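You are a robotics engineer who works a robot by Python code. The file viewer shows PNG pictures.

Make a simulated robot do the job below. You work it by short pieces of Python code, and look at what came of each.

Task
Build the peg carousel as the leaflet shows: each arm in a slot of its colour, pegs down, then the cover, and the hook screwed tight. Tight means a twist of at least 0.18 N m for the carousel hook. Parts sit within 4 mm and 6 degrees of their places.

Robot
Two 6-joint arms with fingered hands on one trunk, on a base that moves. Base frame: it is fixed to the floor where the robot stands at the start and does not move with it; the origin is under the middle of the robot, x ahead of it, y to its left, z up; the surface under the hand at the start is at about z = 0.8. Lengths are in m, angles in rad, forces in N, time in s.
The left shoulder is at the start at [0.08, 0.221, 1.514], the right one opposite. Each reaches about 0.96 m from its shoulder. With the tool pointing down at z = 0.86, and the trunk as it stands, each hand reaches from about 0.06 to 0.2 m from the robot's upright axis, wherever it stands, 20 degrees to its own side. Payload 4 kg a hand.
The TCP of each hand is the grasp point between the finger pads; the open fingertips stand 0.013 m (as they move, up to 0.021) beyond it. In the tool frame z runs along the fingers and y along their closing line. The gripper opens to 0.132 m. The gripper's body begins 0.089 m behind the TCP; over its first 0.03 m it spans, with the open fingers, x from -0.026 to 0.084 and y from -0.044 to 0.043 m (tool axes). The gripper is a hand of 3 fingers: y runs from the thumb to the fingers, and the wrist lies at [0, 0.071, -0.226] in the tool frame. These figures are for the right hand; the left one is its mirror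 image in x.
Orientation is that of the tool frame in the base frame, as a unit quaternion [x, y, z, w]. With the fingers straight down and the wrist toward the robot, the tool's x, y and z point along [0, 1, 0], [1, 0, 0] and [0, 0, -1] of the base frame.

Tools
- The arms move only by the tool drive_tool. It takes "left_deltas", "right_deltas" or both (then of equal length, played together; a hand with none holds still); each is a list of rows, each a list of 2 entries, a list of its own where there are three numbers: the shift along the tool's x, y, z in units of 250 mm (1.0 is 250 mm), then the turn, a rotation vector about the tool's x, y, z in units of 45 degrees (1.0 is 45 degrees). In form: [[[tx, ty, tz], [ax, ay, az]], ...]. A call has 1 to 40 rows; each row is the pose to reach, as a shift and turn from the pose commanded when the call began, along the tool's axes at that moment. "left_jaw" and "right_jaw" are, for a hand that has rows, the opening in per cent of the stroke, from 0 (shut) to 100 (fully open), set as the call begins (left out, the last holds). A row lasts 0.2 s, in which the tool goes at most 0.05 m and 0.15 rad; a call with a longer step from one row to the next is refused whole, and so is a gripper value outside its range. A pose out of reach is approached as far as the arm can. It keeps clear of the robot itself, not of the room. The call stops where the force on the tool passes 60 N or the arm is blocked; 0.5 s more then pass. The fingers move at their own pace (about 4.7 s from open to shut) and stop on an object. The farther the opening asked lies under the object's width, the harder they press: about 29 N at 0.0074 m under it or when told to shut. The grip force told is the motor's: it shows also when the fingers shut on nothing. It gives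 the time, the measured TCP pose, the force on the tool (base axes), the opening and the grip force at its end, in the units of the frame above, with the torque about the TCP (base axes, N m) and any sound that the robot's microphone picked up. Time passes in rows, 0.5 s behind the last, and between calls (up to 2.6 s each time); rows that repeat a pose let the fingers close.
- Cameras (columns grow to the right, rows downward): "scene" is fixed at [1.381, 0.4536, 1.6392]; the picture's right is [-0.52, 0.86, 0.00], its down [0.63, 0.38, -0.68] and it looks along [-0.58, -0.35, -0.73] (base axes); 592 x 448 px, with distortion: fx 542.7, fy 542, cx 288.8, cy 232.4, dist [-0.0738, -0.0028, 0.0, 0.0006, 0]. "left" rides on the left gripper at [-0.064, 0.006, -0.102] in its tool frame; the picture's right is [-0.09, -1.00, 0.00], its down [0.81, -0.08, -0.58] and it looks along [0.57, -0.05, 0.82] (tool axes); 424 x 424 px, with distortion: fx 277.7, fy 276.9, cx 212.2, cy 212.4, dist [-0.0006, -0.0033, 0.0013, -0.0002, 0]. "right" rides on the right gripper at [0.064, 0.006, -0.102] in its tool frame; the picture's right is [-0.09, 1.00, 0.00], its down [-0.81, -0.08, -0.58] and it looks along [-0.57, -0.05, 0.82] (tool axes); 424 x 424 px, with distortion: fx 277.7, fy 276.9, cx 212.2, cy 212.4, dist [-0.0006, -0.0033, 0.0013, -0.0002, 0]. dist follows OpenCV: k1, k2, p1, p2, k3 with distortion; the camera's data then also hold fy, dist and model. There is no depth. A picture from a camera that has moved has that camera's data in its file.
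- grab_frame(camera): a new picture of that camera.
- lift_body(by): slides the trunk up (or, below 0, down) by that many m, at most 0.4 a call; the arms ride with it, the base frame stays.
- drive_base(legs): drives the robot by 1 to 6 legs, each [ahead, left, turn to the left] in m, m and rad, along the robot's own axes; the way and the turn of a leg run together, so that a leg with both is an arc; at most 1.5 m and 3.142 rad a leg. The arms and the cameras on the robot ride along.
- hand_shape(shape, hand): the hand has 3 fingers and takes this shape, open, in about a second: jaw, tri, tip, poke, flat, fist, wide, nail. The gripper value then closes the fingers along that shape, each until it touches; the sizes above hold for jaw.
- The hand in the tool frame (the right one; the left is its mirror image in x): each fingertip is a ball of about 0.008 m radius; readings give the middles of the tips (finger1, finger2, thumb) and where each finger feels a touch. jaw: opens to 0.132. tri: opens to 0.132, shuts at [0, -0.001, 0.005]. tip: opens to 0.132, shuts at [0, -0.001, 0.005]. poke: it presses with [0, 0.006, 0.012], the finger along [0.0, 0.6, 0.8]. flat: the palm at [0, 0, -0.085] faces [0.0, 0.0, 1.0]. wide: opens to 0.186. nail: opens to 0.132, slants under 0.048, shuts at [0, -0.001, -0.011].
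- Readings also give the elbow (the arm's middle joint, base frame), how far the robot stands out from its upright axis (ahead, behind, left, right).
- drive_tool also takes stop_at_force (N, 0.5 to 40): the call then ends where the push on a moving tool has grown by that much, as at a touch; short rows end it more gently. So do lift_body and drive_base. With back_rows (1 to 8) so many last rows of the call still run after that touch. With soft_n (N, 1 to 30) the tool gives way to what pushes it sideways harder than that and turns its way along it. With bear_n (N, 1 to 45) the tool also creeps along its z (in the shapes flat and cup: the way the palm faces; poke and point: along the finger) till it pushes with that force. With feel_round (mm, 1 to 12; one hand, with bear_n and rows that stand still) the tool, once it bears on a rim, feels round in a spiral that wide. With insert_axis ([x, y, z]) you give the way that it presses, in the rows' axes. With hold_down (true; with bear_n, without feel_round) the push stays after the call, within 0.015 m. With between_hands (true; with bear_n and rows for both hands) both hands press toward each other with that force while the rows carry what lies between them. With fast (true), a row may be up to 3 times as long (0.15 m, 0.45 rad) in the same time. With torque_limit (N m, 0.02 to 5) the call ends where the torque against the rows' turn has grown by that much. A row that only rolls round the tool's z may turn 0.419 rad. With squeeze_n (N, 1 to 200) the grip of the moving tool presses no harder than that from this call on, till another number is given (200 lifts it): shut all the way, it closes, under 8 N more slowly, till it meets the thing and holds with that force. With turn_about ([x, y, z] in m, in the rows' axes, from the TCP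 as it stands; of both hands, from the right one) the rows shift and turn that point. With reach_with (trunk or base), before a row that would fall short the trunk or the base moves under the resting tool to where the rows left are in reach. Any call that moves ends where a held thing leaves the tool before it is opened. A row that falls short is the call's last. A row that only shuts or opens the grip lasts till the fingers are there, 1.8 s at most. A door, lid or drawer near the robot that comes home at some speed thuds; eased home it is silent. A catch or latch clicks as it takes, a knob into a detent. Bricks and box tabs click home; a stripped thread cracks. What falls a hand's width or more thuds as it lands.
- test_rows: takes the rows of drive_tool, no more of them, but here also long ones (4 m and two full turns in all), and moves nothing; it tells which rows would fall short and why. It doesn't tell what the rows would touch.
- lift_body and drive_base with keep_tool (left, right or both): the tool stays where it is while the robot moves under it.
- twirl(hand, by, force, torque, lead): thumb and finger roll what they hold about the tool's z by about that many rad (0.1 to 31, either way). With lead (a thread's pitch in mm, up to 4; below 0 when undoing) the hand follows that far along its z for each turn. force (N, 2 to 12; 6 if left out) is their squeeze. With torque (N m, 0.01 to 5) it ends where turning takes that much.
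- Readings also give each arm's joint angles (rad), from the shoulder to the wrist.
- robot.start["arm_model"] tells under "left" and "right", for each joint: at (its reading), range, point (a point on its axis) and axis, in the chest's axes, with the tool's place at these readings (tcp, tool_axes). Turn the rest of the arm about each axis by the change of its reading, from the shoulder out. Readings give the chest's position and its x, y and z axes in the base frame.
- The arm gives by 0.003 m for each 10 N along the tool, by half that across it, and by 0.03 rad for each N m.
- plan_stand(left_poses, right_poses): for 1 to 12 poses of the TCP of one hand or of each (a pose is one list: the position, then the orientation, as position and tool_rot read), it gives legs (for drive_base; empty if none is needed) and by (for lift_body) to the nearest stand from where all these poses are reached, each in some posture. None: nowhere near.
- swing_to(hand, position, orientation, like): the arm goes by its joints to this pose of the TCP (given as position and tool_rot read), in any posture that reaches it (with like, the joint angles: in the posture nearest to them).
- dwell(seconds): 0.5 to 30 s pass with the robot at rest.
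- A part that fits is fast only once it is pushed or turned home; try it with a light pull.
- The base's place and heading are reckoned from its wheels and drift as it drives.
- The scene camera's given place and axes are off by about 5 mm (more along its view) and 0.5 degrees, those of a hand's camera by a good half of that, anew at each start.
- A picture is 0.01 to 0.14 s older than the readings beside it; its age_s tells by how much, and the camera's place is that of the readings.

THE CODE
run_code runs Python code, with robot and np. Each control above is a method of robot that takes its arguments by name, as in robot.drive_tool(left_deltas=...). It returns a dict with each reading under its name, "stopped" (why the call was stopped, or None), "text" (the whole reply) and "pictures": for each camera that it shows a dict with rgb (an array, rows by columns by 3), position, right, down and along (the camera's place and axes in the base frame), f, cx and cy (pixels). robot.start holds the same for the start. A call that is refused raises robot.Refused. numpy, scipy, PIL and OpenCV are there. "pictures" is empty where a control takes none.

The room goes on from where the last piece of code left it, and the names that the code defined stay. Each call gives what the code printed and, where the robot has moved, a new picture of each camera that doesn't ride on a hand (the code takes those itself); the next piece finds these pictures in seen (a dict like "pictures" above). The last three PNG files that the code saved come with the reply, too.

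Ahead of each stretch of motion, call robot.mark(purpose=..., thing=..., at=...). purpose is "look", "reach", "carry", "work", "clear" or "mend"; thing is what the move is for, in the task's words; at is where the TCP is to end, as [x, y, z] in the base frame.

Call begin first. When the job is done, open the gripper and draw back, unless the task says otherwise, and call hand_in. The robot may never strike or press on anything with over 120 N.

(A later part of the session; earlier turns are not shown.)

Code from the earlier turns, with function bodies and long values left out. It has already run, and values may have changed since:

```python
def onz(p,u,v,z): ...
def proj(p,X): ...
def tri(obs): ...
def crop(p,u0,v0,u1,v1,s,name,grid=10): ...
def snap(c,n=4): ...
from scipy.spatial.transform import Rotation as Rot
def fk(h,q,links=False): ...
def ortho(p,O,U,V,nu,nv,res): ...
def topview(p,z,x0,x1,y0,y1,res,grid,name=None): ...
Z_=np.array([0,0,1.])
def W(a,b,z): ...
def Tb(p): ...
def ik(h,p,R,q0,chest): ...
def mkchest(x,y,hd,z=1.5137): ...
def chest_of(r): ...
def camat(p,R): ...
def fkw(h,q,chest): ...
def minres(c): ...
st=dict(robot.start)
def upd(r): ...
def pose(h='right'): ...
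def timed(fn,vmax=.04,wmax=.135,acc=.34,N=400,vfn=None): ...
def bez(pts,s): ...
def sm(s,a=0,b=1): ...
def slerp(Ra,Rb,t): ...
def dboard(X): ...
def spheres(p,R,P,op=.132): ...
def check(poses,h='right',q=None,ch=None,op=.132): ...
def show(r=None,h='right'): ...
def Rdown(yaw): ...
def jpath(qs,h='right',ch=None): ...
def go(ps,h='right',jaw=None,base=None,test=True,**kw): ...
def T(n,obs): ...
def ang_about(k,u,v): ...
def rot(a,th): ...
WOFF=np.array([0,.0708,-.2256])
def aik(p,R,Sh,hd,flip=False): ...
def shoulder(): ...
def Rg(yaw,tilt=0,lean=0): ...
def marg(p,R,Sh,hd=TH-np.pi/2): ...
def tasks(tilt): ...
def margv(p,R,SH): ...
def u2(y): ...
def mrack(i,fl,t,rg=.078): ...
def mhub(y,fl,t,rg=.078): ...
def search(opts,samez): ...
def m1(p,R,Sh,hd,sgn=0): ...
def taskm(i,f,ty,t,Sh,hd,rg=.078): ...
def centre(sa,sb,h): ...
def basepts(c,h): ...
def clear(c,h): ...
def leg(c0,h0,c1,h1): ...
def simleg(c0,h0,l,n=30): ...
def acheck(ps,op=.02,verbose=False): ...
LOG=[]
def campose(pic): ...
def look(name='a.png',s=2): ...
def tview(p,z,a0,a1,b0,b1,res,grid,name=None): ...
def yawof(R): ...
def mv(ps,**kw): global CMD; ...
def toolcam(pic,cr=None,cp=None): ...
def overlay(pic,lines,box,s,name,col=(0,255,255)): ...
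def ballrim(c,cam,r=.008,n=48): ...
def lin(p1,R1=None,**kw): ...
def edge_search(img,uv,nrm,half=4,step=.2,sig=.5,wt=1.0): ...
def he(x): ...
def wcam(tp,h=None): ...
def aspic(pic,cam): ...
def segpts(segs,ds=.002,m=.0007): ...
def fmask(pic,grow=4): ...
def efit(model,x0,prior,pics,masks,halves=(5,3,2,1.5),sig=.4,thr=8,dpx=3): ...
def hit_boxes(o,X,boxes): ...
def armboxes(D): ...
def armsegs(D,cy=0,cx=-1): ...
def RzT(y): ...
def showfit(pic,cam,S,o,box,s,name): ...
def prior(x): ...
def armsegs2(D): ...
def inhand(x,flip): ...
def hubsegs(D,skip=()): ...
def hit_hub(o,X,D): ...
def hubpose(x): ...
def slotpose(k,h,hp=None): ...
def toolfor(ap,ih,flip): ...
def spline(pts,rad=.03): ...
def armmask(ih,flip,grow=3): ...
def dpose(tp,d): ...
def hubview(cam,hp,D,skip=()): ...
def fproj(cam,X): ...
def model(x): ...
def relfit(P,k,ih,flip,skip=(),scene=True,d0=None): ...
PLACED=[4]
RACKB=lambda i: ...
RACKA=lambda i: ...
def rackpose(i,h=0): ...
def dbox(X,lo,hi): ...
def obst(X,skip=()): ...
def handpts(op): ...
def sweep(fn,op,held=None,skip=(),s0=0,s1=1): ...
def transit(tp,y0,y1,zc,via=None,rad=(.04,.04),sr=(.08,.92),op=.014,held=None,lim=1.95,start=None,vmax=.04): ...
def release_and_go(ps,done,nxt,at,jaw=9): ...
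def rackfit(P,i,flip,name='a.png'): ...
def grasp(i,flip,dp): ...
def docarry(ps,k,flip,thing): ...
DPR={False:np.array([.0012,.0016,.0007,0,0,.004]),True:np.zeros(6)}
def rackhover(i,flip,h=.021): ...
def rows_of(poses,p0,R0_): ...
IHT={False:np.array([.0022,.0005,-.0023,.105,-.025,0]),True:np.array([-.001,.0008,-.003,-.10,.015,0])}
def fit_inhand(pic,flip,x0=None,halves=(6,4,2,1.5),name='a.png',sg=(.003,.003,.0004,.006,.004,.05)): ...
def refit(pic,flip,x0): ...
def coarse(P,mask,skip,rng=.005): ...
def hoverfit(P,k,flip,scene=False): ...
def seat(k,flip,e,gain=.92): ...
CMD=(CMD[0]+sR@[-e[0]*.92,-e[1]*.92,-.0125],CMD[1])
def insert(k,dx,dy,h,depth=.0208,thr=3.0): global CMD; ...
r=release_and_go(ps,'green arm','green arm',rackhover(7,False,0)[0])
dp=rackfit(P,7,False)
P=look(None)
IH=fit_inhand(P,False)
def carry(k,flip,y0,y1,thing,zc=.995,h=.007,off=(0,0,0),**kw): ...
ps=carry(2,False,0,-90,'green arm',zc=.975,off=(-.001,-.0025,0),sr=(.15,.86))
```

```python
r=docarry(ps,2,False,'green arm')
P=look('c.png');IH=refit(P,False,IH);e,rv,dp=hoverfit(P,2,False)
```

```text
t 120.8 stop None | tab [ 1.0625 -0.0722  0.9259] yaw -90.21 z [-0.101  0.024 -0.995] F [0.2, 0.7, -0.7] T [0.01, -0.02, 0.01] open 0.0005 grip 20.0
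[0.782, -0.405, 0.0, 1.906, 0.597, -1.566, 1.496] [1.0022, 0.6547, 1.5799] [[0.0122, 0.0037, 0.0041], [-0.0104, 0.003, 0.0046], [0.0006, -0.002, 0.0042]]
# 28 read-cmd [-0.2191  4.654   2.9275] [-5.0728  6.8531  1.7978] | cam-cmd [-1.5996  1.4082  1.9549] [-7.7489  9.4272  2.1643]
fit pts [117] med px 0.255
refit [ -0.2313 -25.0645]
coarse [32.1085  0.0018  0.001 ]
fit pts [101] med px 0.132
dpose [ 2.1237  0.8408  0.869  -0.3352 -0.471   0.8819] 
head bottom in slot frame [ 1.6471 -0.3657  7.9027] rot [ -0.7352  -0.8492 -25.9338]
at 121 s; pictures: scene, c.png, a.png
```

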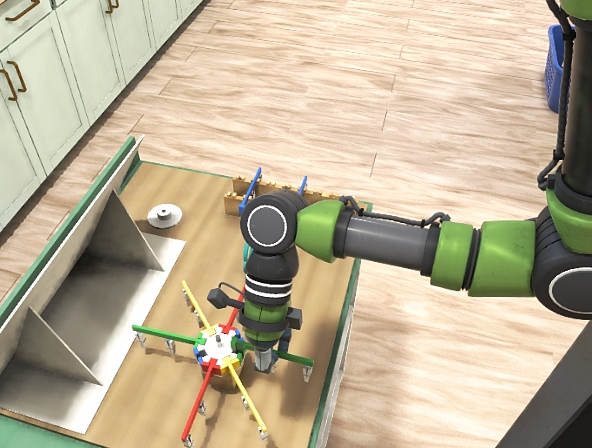

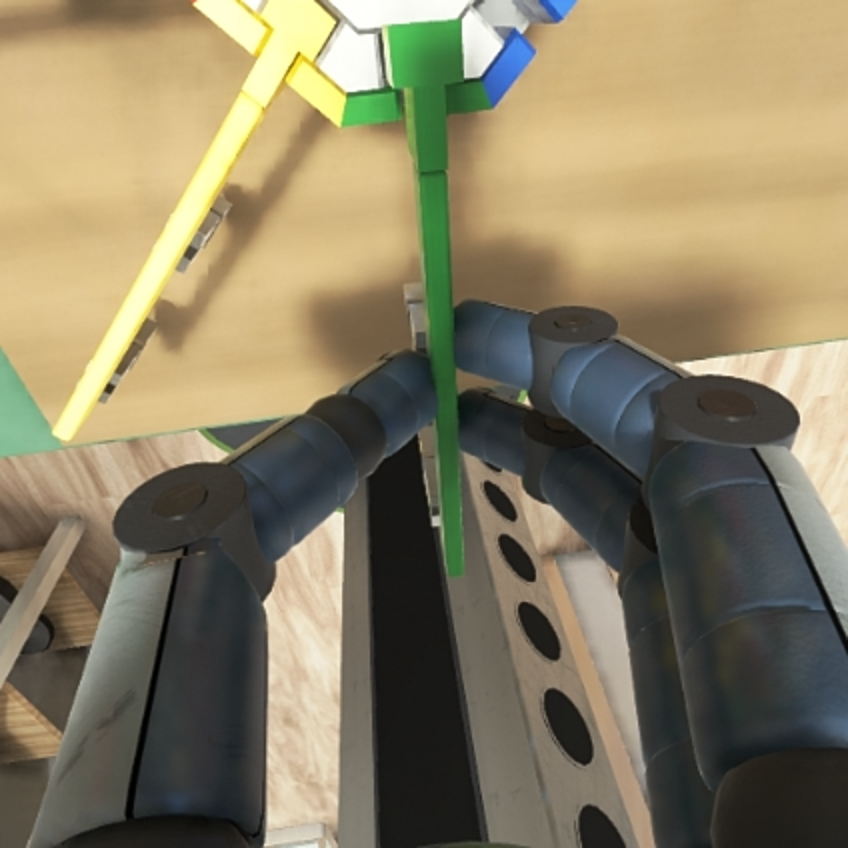

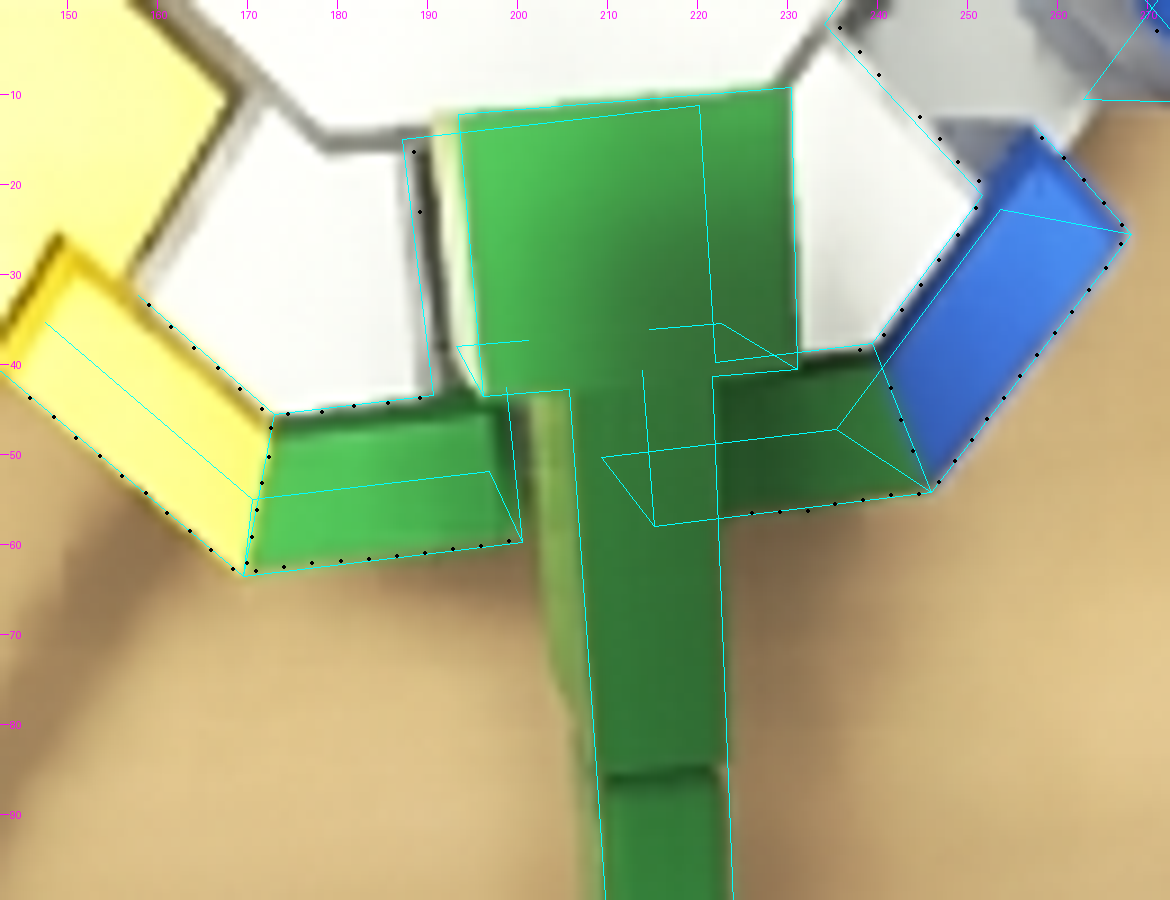

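```python
def insert(k,flip,dx,dy,h,dyaw=0,depth=.0205,thr=3.0):
    global CMD
    sR=slotpose(k,0)[1];p0,Ra=CMD;zr=pose()[0][2];hd_=p0+Ra@inhand(IH,flip)[0];Q=rot(Z_,dyaw);p1=hd_+Q@(p0-hd_);R1=Q@Ra
    zs=([h*.25,h*.5,h*.72] if h>.005 else [h*.3,h*.6])+[h-.0003,h+.0008,h+.002,h+.004,h+.007,h+.011,h+.015,h+depth-.003,h+depth-.0012,h+depth]
    ps=[(p1+sR@[dx,dy,-z],R1) for z in zs]
    r=mv(ps,stop_at_force=thr);print(r.get('right_touch'),'F slot',sR.T@r['right_force'])
    if r['stopped']: CMD=(p1+sR@[dx,dy,pose()[0][2]-zr-.0008],R1)
    return r
def seat(k,flip,dx,dy,h,dyaw=0):
    r=insert(k,flip,dx,dy,h,dyaw);P=look('c.png')
    if not r['stopped']: hoverfit(P,k,flip)
    return r
r=seat(2,False,-.002,.0003,.0078,.024);P=LOG[-1]
```

```text
t 123.8 stop None | tab [ 1.0604 -0.0719  0.897 ] yaw -88.84 z [-0.101  0.026 -0.995] F [-0.3, -0.3, -0.6] T [0.01, 0.01, 0.03] open 0.0006 grip 20.5
[[0.012, 0.0033, 0.0046], [-0.0109, 0.0029, 0.0053], [-0.0003, -0.0024, 0.0046]] F slot [ 0.2072 -0.3718 -0.599 ]
# 29 read-cmd [-1.0585  2.8663  2.3244] [-4.2435  2.8826  1.5706] | cam-cmd [-3.4241  1.7619  2.2892] [-3.5844  5.8234 -0.5685]
coarse [31.4987  0.001   0.0006]
fit pts [124] med px 0.166
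dpose [ 0.8037  0.6151  0.6498 -0.4443 -0.8093 -0.1236] 
head bottom in slot frame [ -0.1283  -1.3214 -20.643 ] rot [-0.846  -0.3789 -0.9633]
at 124 s; pictures: scene, c.png, a.png
```

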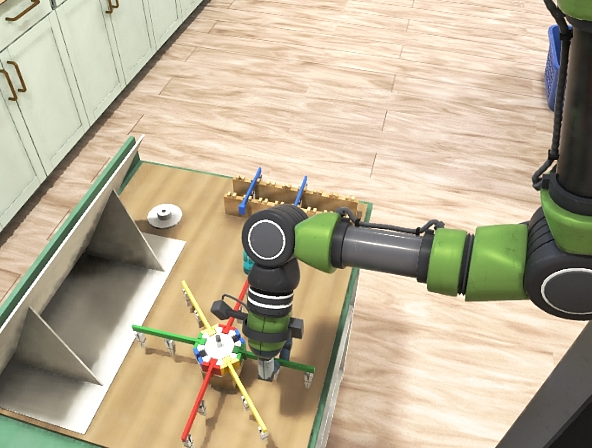

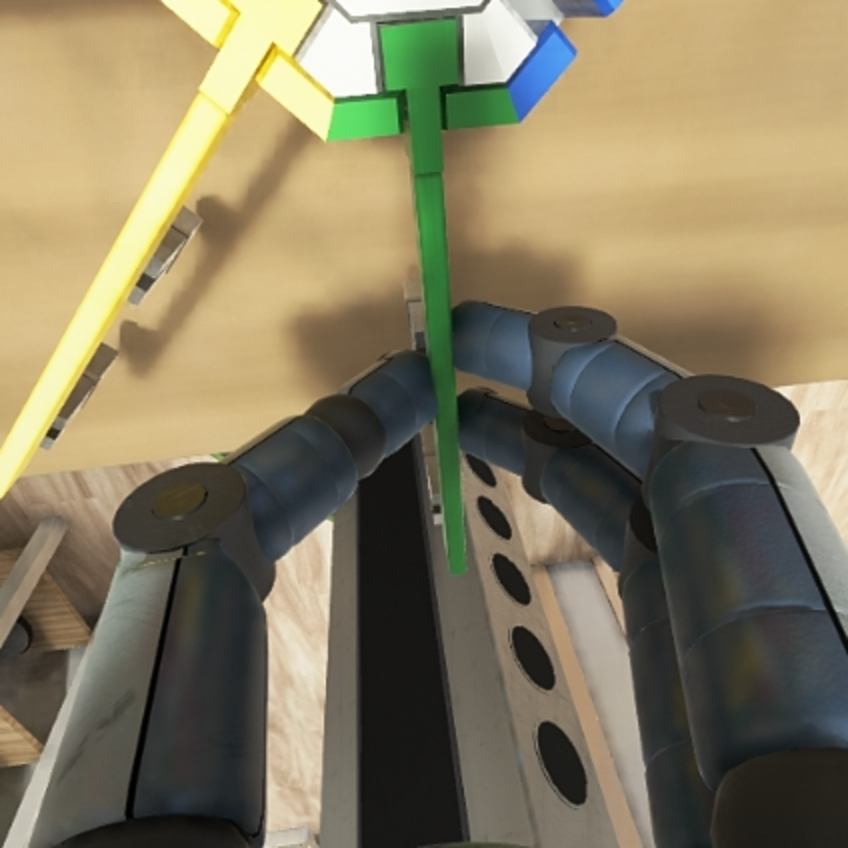

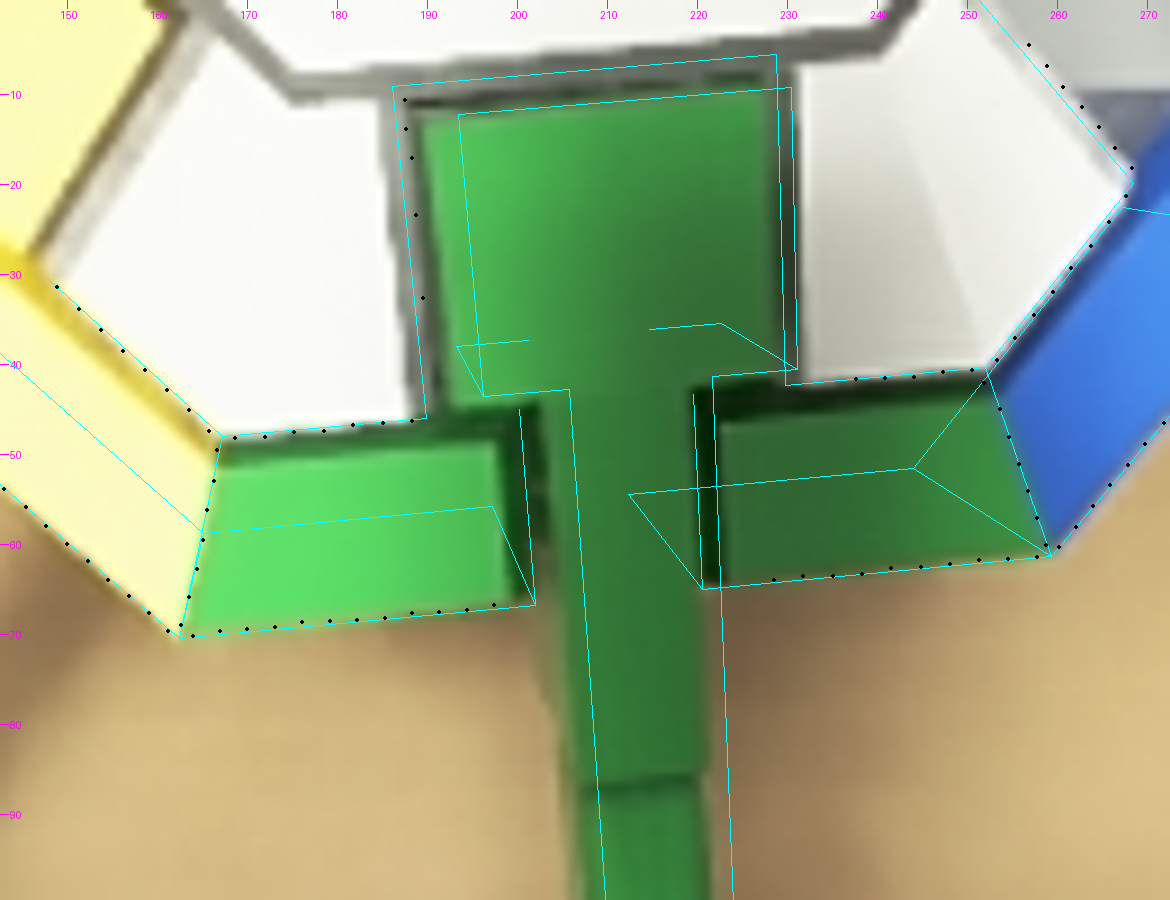

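```python
PLACED.append(2)
Sh,hd=shoulder();print(Tb(Sh))
def qq(tp,Sh=Sh):
    p,R=tp;w=p+R@WOFF-Sh;q,D=aik(p-w/np.linalg.norm(w)*.002,R,Sh,hd)
    if q is None: return None,round(D,3)
    ch=chest_of(st);ch=(ch[0]+Sh-shoulder()[0],ch[1]);_,_,Pk=fkw('right',q,ch)
    return q.round(2),round(D,3),round(min(dboard(x)-r for x,r in spheres(p,R,Pk,.03)),3)
for t in [0,10,20,30]:
    ih=IHT[False].copy();ih[3:]=(Rot.from_euler('y',t,degrees=True)*Rot.from_rotvec(ih[3:])).as_rotvec()
    print('tilt',t,'k3 plain',qq(toolfor(slotpose(3,0),ih,False)),qq(toolfor(slotpose(3,.028),ih,False)))
    print('    rack4',qq(toolfor(rackpose(4,.02),ih*[1,1,1,.3,1,1],False)))
for h in (0,.028,.08):
    print('k7 flip',qq(toolfor(slotpose(7,h),IHT[True],True)),'k7 plain',qq(toolfor(slotpose(7,h),IHT[False],False)),'k3 flip',qq(toolfor(slotpose(3,h),IHT[True],True)))
for sa in [1.0276,.95,.9,.85]:
    S_=W(sa,.147,1.58);print(sa,'k3 plain',qq(toolfor(slotpose(3,.028),IHT[False],False),S_),'rack4',qq(rackhover(4,False),S_))
    for y in (-90,-120,-150):
        print('    cover',y,[qq((W(.748,-.409,.828),Rdown(y)),S_-[0,0,dz]) for dz in (0.05,.12,.2)])
```

```text
[1.027  0.1501 1.5801]
tilt 0 k3 plain (array([ 0.92, -0.21,  0.  ,  1.67,  0.32, -1.96,  0.64]), np.float64(0.539), np.float64(0.177)) (array([ 0.92, -0.23,  0.  ,  1.76,  0.34, -2.03,  0.67]), np.float64(0.516), np.float64(0.184))
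    rack4 (array([ 1.5 ,  0.38,  0.  ,  0.93, -0.48, -1.78, -0.76]), np.float64(0.675), np.float64(0.153))
tilt 10 k3 plain (array([ 1.04, -0.26,  0.  ,  1.7 ,  0.39, -1.91,  0.45]), np.float64(0.531), np.float64(0.204)) (array([ 1.04, -0.28,  0.  ,  1.79,  0.4 , -1.99,  0.48]), np.float64(0.507), np.float64(0.21))
    rack4 (array([ 1.55,  0.5 ,  0.  ,  0.72, -0.4 , -1.78, -0.86]), np.float64(0.698), np.float64(0.176))
tilt 20 k3 plain (array([ 1.17, -0.29,  0.  ,  1.69,  0.45, -1.89,  0.24]), np.float64(0.532), np.float64(0.228)) (array([ 1.17, -0.31,  0.  ,  1.79,  0.47, -1.96,  0.28]), np.float64(0.508), np.float64(0.233))
    rack4 (None, np.float64(0.725))
tilt 30 k3 plain (array([ 1.31, -0.3 ,  0.  ,  1.65,  0.52, -1.89,  0.02]), np.float64(0.542), np.float64(0.251)) (array([ 1.31, -0.32,  0.  ,  1.75,  0.54, -1.96,  0.06]), np.float64(0.518), np.float64(0.249))
    rack4 (None, np.float64(0.757))
k7 flip (array([ 0.56,  0.13,  0.  ,  1.29,  0.48, -1.79,  0.97]), np.float64(0.618), np.float64(0.054)) k7 plain (array([ 0.36, -0.02,  0.  ,  1.48, -0.56, -1.22, -1.85]), np.float64(0.582), np.float64(0.105)) k3 flip (array([ 0.71, -0.41,  0.  ,  1.82, -0.48, -1.01, -2.16]), np.float64(0.502), np.float64(0.226))
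k7 flip (array([ 0.56,  0.12,  0.  ,  1.4 ,  0.49, -1.87,  1.02]), np.float64(0.598), np.float64(0.067)) k7 plain (array([ 0.36, -0.03,  0.  ,  1.57, -0.55, -1.29, -1.9 ]), np.float64(0.561), np.float64(0.094)) k3 flip (array([ 0.71, -0.43,  0.  ,  1.91, -0.46, -1.08, -2.2 ]), np.float64(0.476), np.float64(0.22))
k7 flip (array([ 0.56,  0.1 ,  0.  ,  1.57,  0.52, -2.  ,  1.1 ]), np.float64(0.563), np.float64(0.073)) k7 plain (array([ 0.36, -0.04,  0.  ,  1.73, -0.53, -1.42, -1.98]), np.float64(0.523), np.float64(0.087)) k3 flip (array([ 0.71, -0.45,  0.  ,  2.08, -0.43, -1.21, -2.27]), np.float64(0.431), np.float64(0.217))
1.0276 k3 plain (array([ 0.92, -0.24,  0.  ,  1.77,  0.33, -2.03,  0.66]), np.float64(0.514), np.float64(0.184)) rack4 (array([ 1.52,  0.38,  0.  ,  0.93, -0.47, -1.79, -0.79]), np.float64(0.675), np.float64(0.157))
    cover -90 [(None, np.float64(0.81)), (None, np.float64(0.771)), (None, np.float64(0.732))]
    cover -120 [(None, np.float64(0.782)), (None, np.float64(0.741)), (array([ 1.3 ,  0.76,  0.  ,  0.69,  0.7 , -1.51,  1.45]), np.float64(0.701), np.float64(0.016))]
    cover -150 [(None, np.float64(0.754)), (array([ 1.28,  0.71,  0.  ,  0.54,  0.73, -1.02,  1.72]), np.float64(0.712), np.float64(0.016)), (array([ 1.28,  0.6 ,  0.  ,  0.98,  0.64, -1.27,  1.95]), np.float64(0.669), np.float64(0.016))]
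0.95 k3 plain (array([ 0.66, -0.25,  0.  ,  1.78,  0.45, -1.93,  0.94]), np.float64(0.511), np.float64(0.184)) rack4 (array([ 1.39,  0.21,  0.  ,  1.19, -0.42, -1.91, -0.71]), np.float64(0.637), np.float64(0.157))
    cover -90 [(None, np.float64(0.779)), (None, np.float64(0.739)), (array([ 1.17,  0.74,  0.  ,  0.72,  0.63, -1.77,  1.14]), np.float64(0.698), np.float64(0.016))]
    cover -120 [(None, np.float64(0.751)), (array([ 1.19,  0.69,  0.  ,  0.58,  0.73, -1.3 ,  1.41]), np.float64(0.709), np.float64(0.016)), (array([ 1.19,  0.59,  0.  ,  1.  ,  0.7 , -1.54,  1.62]), np.float64(0.667), np.float64(0.016))]
    cover -150 [(None, np.float64(0.725)), (array([ 1.17,  0.51,  0.  ,  0.88,  0.65, -1.06,  1.94]), np.float64(0.681), np.float64(0.016)), (array([ 1.17,  0.47,  0.  ,  1.19,  0.59, -1.27,  2.11]), np.float64(0.636), np.float64(0.016))]
0.9 k3 plain (array([ 0.48, -0.23,  0.  ,  1.77,  0.51, -1.85,  1.1 ]), np.float64(0.515), np.float64(0.184)) rack4 (array([ 1.3 ,  0.12,  0.  ,  1.3 , -0.38, -1.97, -0.63]), np.float64(0.617), np.float64(0.157))
    cover -90 [(None, np.float64(0.763)), (None, np.float64(0.722)), (array([ 1.1 ,  0.65,  0.  ,  0.89,  0.66, -1.79,  1.25]), np.float64(0.68), np.float64(0.016))]
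    cover -120 [(None, np.float64(0.735)), (array([ 1.11,  0.57,  0.  ,  0.78,  0.72, -1.32,  1.53]), np.float64(0.692), np.float64(0.016)), (array([ 1.11,  0.51,  0.  ,  1.12,  0.69, -1.53,  1.71]), np.float64(0.648), np.float64(0.016))]
    cover -150 [(array([ 1.08,  0.57,  0.  ,  0.56,  0.76, -0.8 ,  1.8 ]), np.float64(0.71), np.float64(0.016)), (array([ 1.08,  0.44,  0.  ,  1.01,  0.61, -1.05,  2.05]), np.float64(0.665), np.float64(0.016)), (array([ 1.08,  0.41,  0.  ,  1.29,  0.55, -1.26,  2.2 ]), np.float64(0.62), np.float64(0.016))]
0.85 k3 plain (array([ 0.33, -0.19,  0.  ,  1.73,  0.55, -1.78,  1.24]), np.float64(0.524), np.float64(0.184)) rack4 (array([ 1.19,  0.05,  0.  ,  1.39, -0.32, -2.02, -0.53]), np.float64(0.601), np.float64(0.157))
    cover -90 [(None, np.float64(0.75)), (array([ 1.02,  0.68,  0.  ,  0.59,  0.66, -1.53,  1.15]), np.float64(0.708), np.float64(0.016)), (array([ 1.02,  0.58,  0.  ,  1.  ,  0.68, -1.77,  1.35]), np.float64(0.665), np.float64(0.016))]
    cover -120 [(None, np.float64(0.722)), (array([ 1.02,  0.5 ,  0.  ,  0.9 ,  0.71, -1.3 ,  1.63]), np.float64(0.678), np.float64(0.016)), (array([ 1.02,  0.46,  0.  ,  1.21,  0.68, -1.5 ,  1.8 ]), np.float64(0.634), np.float64(0.016))]
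    cover -150 [(array([ 0.99,  0.48,  0.  ,  0.71,  0.7 , -0.8 ,  1.95]), np.float64(0.698), np.float64(0.016)), (array([ 0.99,  0.38,  0.  ,  1.09,  0.57, -1.02,  2.16]), np.float64(0.653), np.float64(0.016)), (array([ 0.99,  0.36,  0.  ,  1.36,  0.51, -1.23,  2.3 ]), np.float64(0.606), np.float64(0.016))]
at 124 s; pictures: none, as the robot has not moved
```

```python
DPR[True]=np.array([-.0009,-.0002,.0003,0,0,.005])
ps=transit(rackhover(1,True),-90,-180,.955)
r=release_and_go(ps,'green arm','blue arm',rackhover(1,True,0)[0]);print(r['right_joint angles'],r['chest position'])
P=look(None);dp=rackfit(P,1,True)
```

```text
lean max 0.0 end need [0. 0.] {'n': 18, 'board': 0.121, 'margin': 0.3, 'D': 0.663, 'dq': 0.14, 'q': array([ 1.54,  0.33,  0.  ,  1.02,  0.59, -0.95,  2.07])} {'slot2': (0.0013, 0.0), 'rack1': (0.0123, 1.0)}
t 125.1 stop None | tab [ 1.0603 -0.0717  0.8969] yaw -88.91 z [-0.101  0.026 -0.995] F [-0.9, 0.4, 0.8] T [0.0, 0.0, 0.0] open 0.0119 grip 0.1
t 129.7 stop None | tab [ 0.6714 -0.2382  0.897 ] yaw 179.89 z [-0.001  0.035 -0.999] F [0.9, 0.7, -0.7] T [0.01, -0.02, 0.01] open 0.0116 grip 0.0
[1.555, 0.319, 0.0, 1.038, 0.592, -0.963, 2.059] [1.001, 0.6531, 1.5792]
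# 30 read-cmd [-1.3027  2.6948  2.7002] [0.4888 1.3749 0.4376] | cam-cmd [-2.3387  1.5838  2.5996] [-1.7627  4.1711 -2.5282]
fit pts [90] med px 0.156
dpose [-0.94   -0.4423 -0.3505  0.1482 -0.4349  4.5464] sd [0.1132 0.087  0.3052 3.7019 3.7921 0.8248]
at 130 s; pictures: scene, a.png
```

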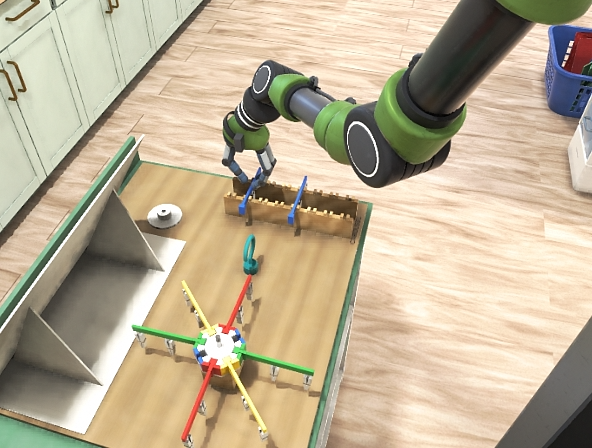

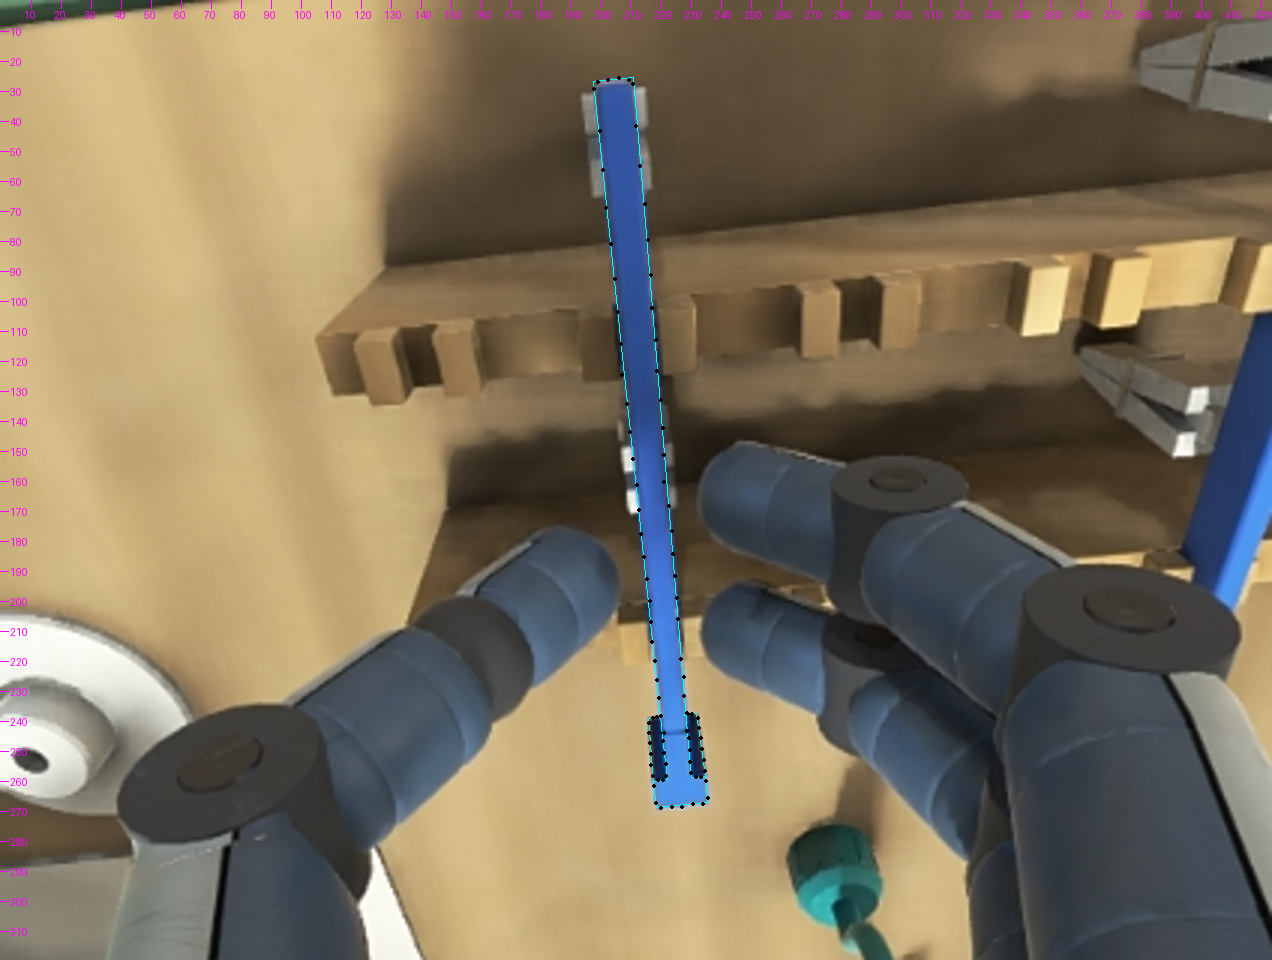

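```python
dp[2]=0
grasp(1,True,dp)
P=look(None);IH=fit_inhand(P,True)
ps=carry(7,True,-180,-45,'blue arm',zc=.98,via=W(.95,-.21,.98),rad=(.05,.022),sr=(.12,.9))
```

```text
t 131.3 stop None | tab [ 0.6714 -0.2385  0.8775] yaw 179.89 z [-0.001  0.035 -0.999] F [0.9, -0.7, 0.5] T [-0.02, 0.01, -0.04] open 0.0116 grip 0.0
touch None
t 132.6 stop None | tab [ 0.6716 -0.2385  0.8773] yaw 179.89 z [-0.001  0.035 -0.999] F [-0.6, 0.8, 0.3] T [0.03, 0.01, 0.01] open 0.0032 grip 20.0
[[0.0125, 0.008, 0.0044], [-0.0115, 0.0086, 0.0044], [-0.0005, -0.008, 0.0027]] [[0.011, 0.0031, 0.004], [-0.0126, 0.003, 0.0039], [0.0, -0.0027, 0.0029]]
# 31 read-cmd [-1.1099  2.1772  3.7002] [ 0.4891  1.3748 -0.016 ] | cam-cmd [-2.1291  0.739   3.7932] [-2.6645  2.708  -3.9904]
fit pts [130] med px 0.203
in hand [ -1.7618   0.7409  -2.1977 -89.33    20.1044   0.3219] sd [0.0367 0.0372 0.2666 3.8047 3.6078 0.6426]
lean max 6.9 end need [0. 0.] {'n': 24, 'board': 0.064, 'margin': 0.06, 'D': 0.669, 'dq': 0.15, 'q': array([ 0.55,  0.12,  0.  ,  1.39,  0.5 , -1.87,  1.02])} {'table': (0.003, 0.0), 'hub': (0.007, 1.0), 'bolt': (0.0198, 1.0), 'slot0': (0.0162, 1.0), 'slot6': (0.0162, 1.0)}
at 133 s; pictures: scene, a.png
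```

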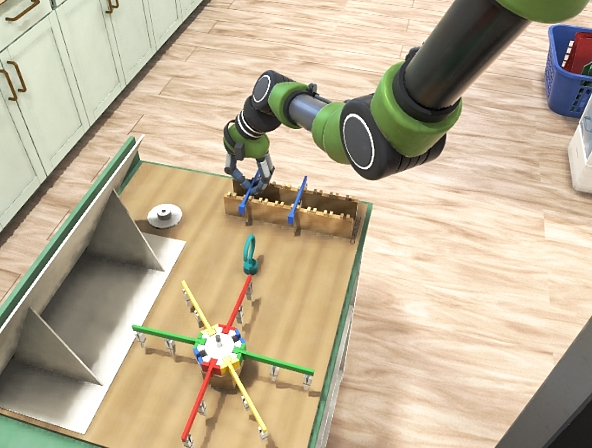

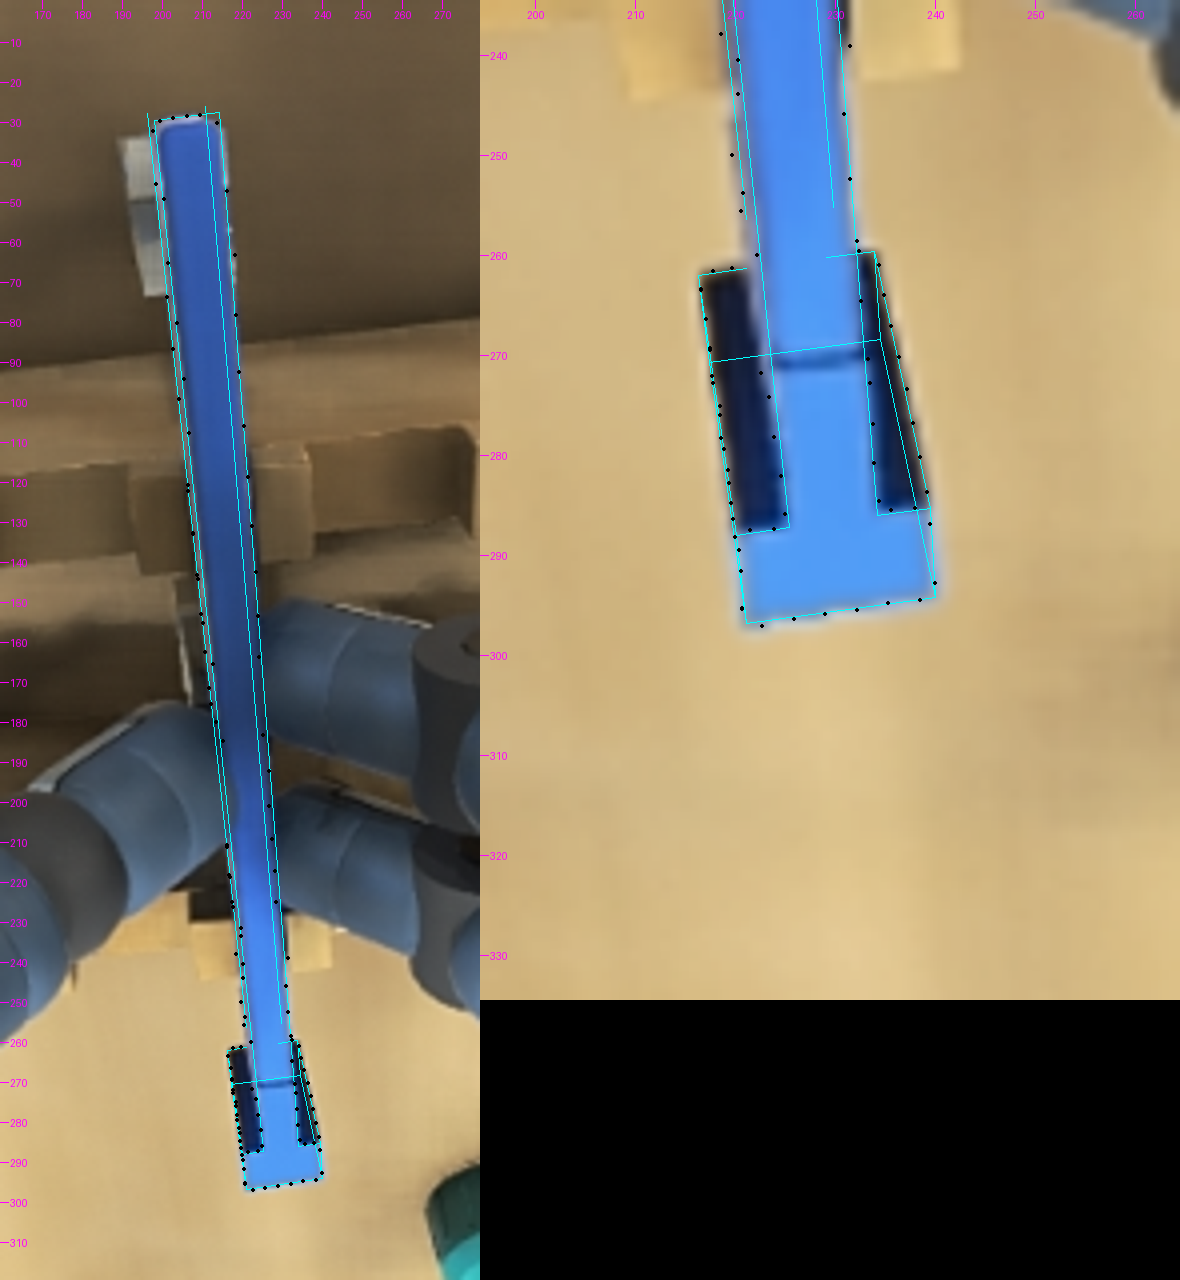

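```python
r=docarry(ps,7,True,'blue arm')
P=look('c.png');IH=refit(P,True,IH);e,rv,dp=hoverfit(P,7,True,scene=True)
```

```text
t 138.0 stop None | tab [ 1.128  -0.2265  0.9248] yaw -45.25 z [-0.076 -0.05  -0.996] F [0.1, 0.1, 0.3] T [0.01, -0.02, 0.0] open 0.0032 grip 20.2
[0.56, 0.103, 0.0, 1.422, 0.499, -1.883, 1.021] [1.0023, 0.6526, 1.5794] [[0.011, 0.0027, 0.0037], [-0.0124, 0.0032, 0.0048], [0.0004, -0.003, 0.0043]]
# 32 read-cmd [0.995  3.8831 3.1026] [-2.3783  1.5227 -0.5771] | cam-cmd [-0.1434  1.2439  2.1883] [-3.2585  2.7222 -3.1646]
fit pts [90] med px 0.32
refit [-0.0653 -0.2628]
coarse [29.9475  0.0022 -0.0006]
fit pts [119] med px 0.094
dpose [ 3.2866 -0.8058  0.5674  0.7814 -1.1416 -6.2861] 
head bottom in slot frame [-2.8612 -1.4492  7.6697] rot [-0.904  -1.6852  5.8798]
fit pts [61] med px 0.226
scene: along ray, lateral [-0.1132  0.108 ] [0.3724 0.186 ] ray in slot [ 0.8019  0.0467 -0.5957]
at 138 s; pictures: scene, c.png, a.png, b.png
```

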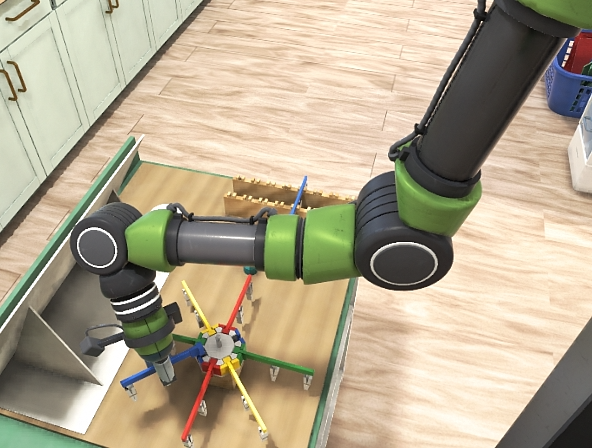

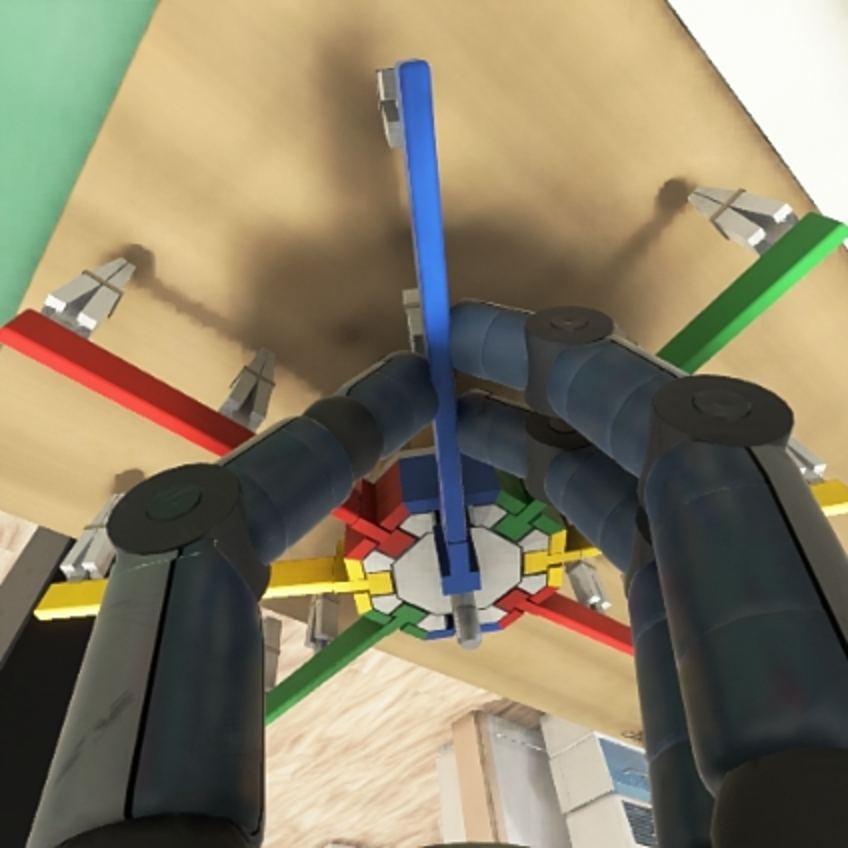

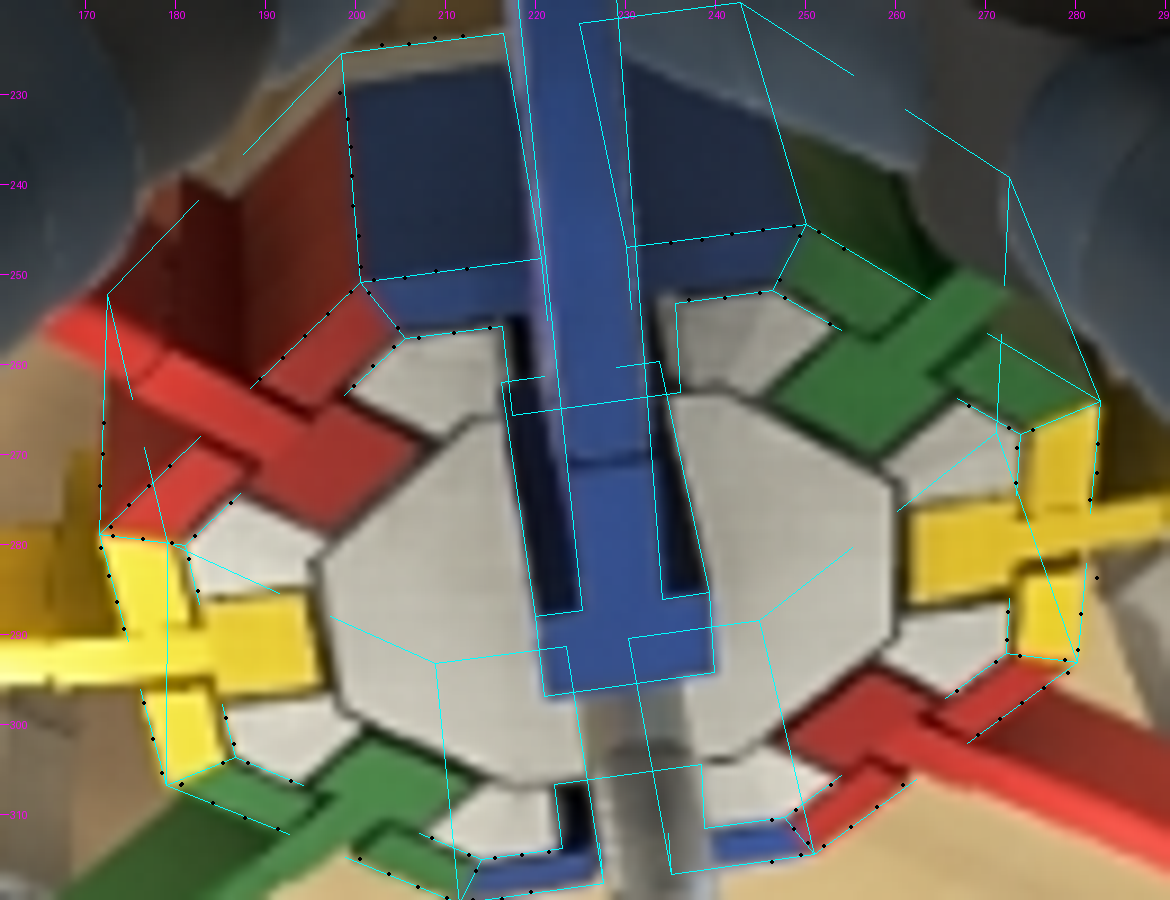

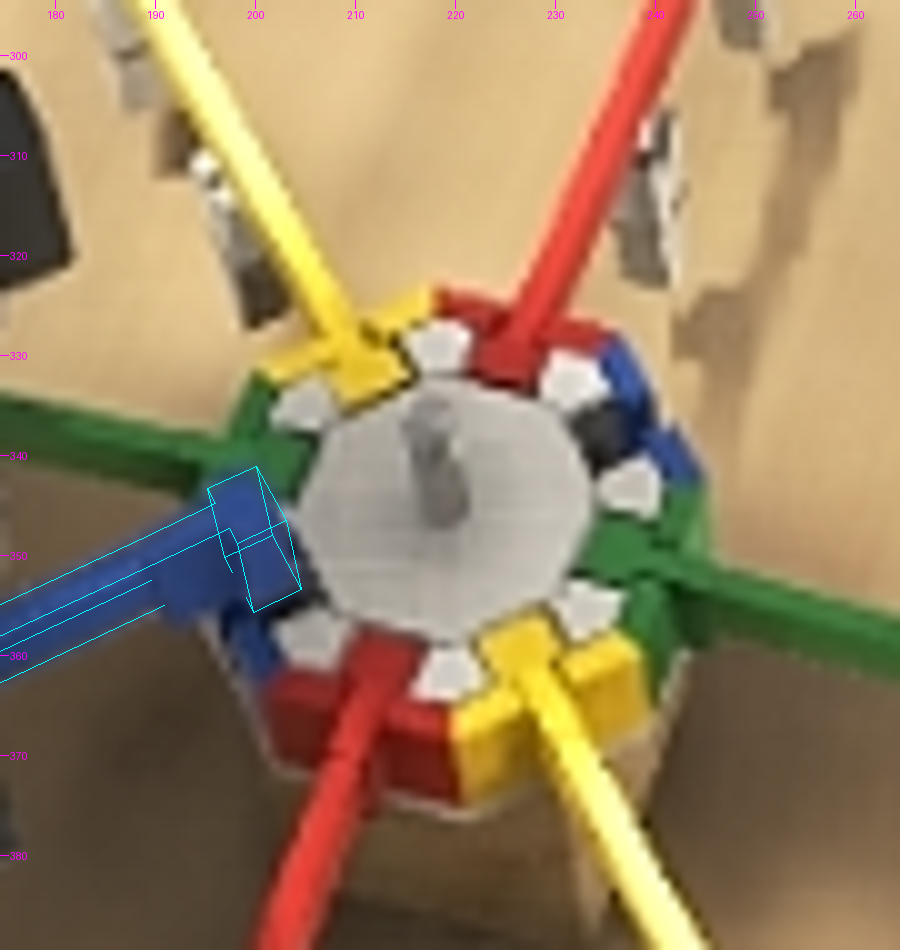

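```python
r=seat(7,True,.0022,.0013,.0075);P=LOG[-1]
```

```text
t 141.1 stop None | tab [ 1.1231 -0.2266  0.8964] yaw -45.25 z [-0.077 -0.052 -0.996] F [-0.1, 0.7, -0.5] T [0.03, 0.01, 0.0] open 0.0031 grip 19.5
[[0.0116, 0.0032, 0.0039], [-0.0108, 0.0022, 0.0039], [0.0001, -0.0021, 0.0035]] F slot [ 0.4283 -0.5617 -0.5011]
# 33 read-cmd [-1.519   3.0649  2.7065] [-4.3118  2.0252 -0.5362] | cam-cmd [-2.0907  1.2165  2.3836] [-3.9376  3.0632 -5.1297]
coarse [28.6346  0.0014 -0.0014]
fit pts [169] med px 0.121
dpose [  1.9502  -0.9372  -0.0773   0.3182  -0.5804 -11.3674] 
head bottom in slot frame [  0.18     1.2466 -20.9792] rot [-0.5434 -1.58   10.9991]
at 141 s; pictures: scene, c.png, a.png
```

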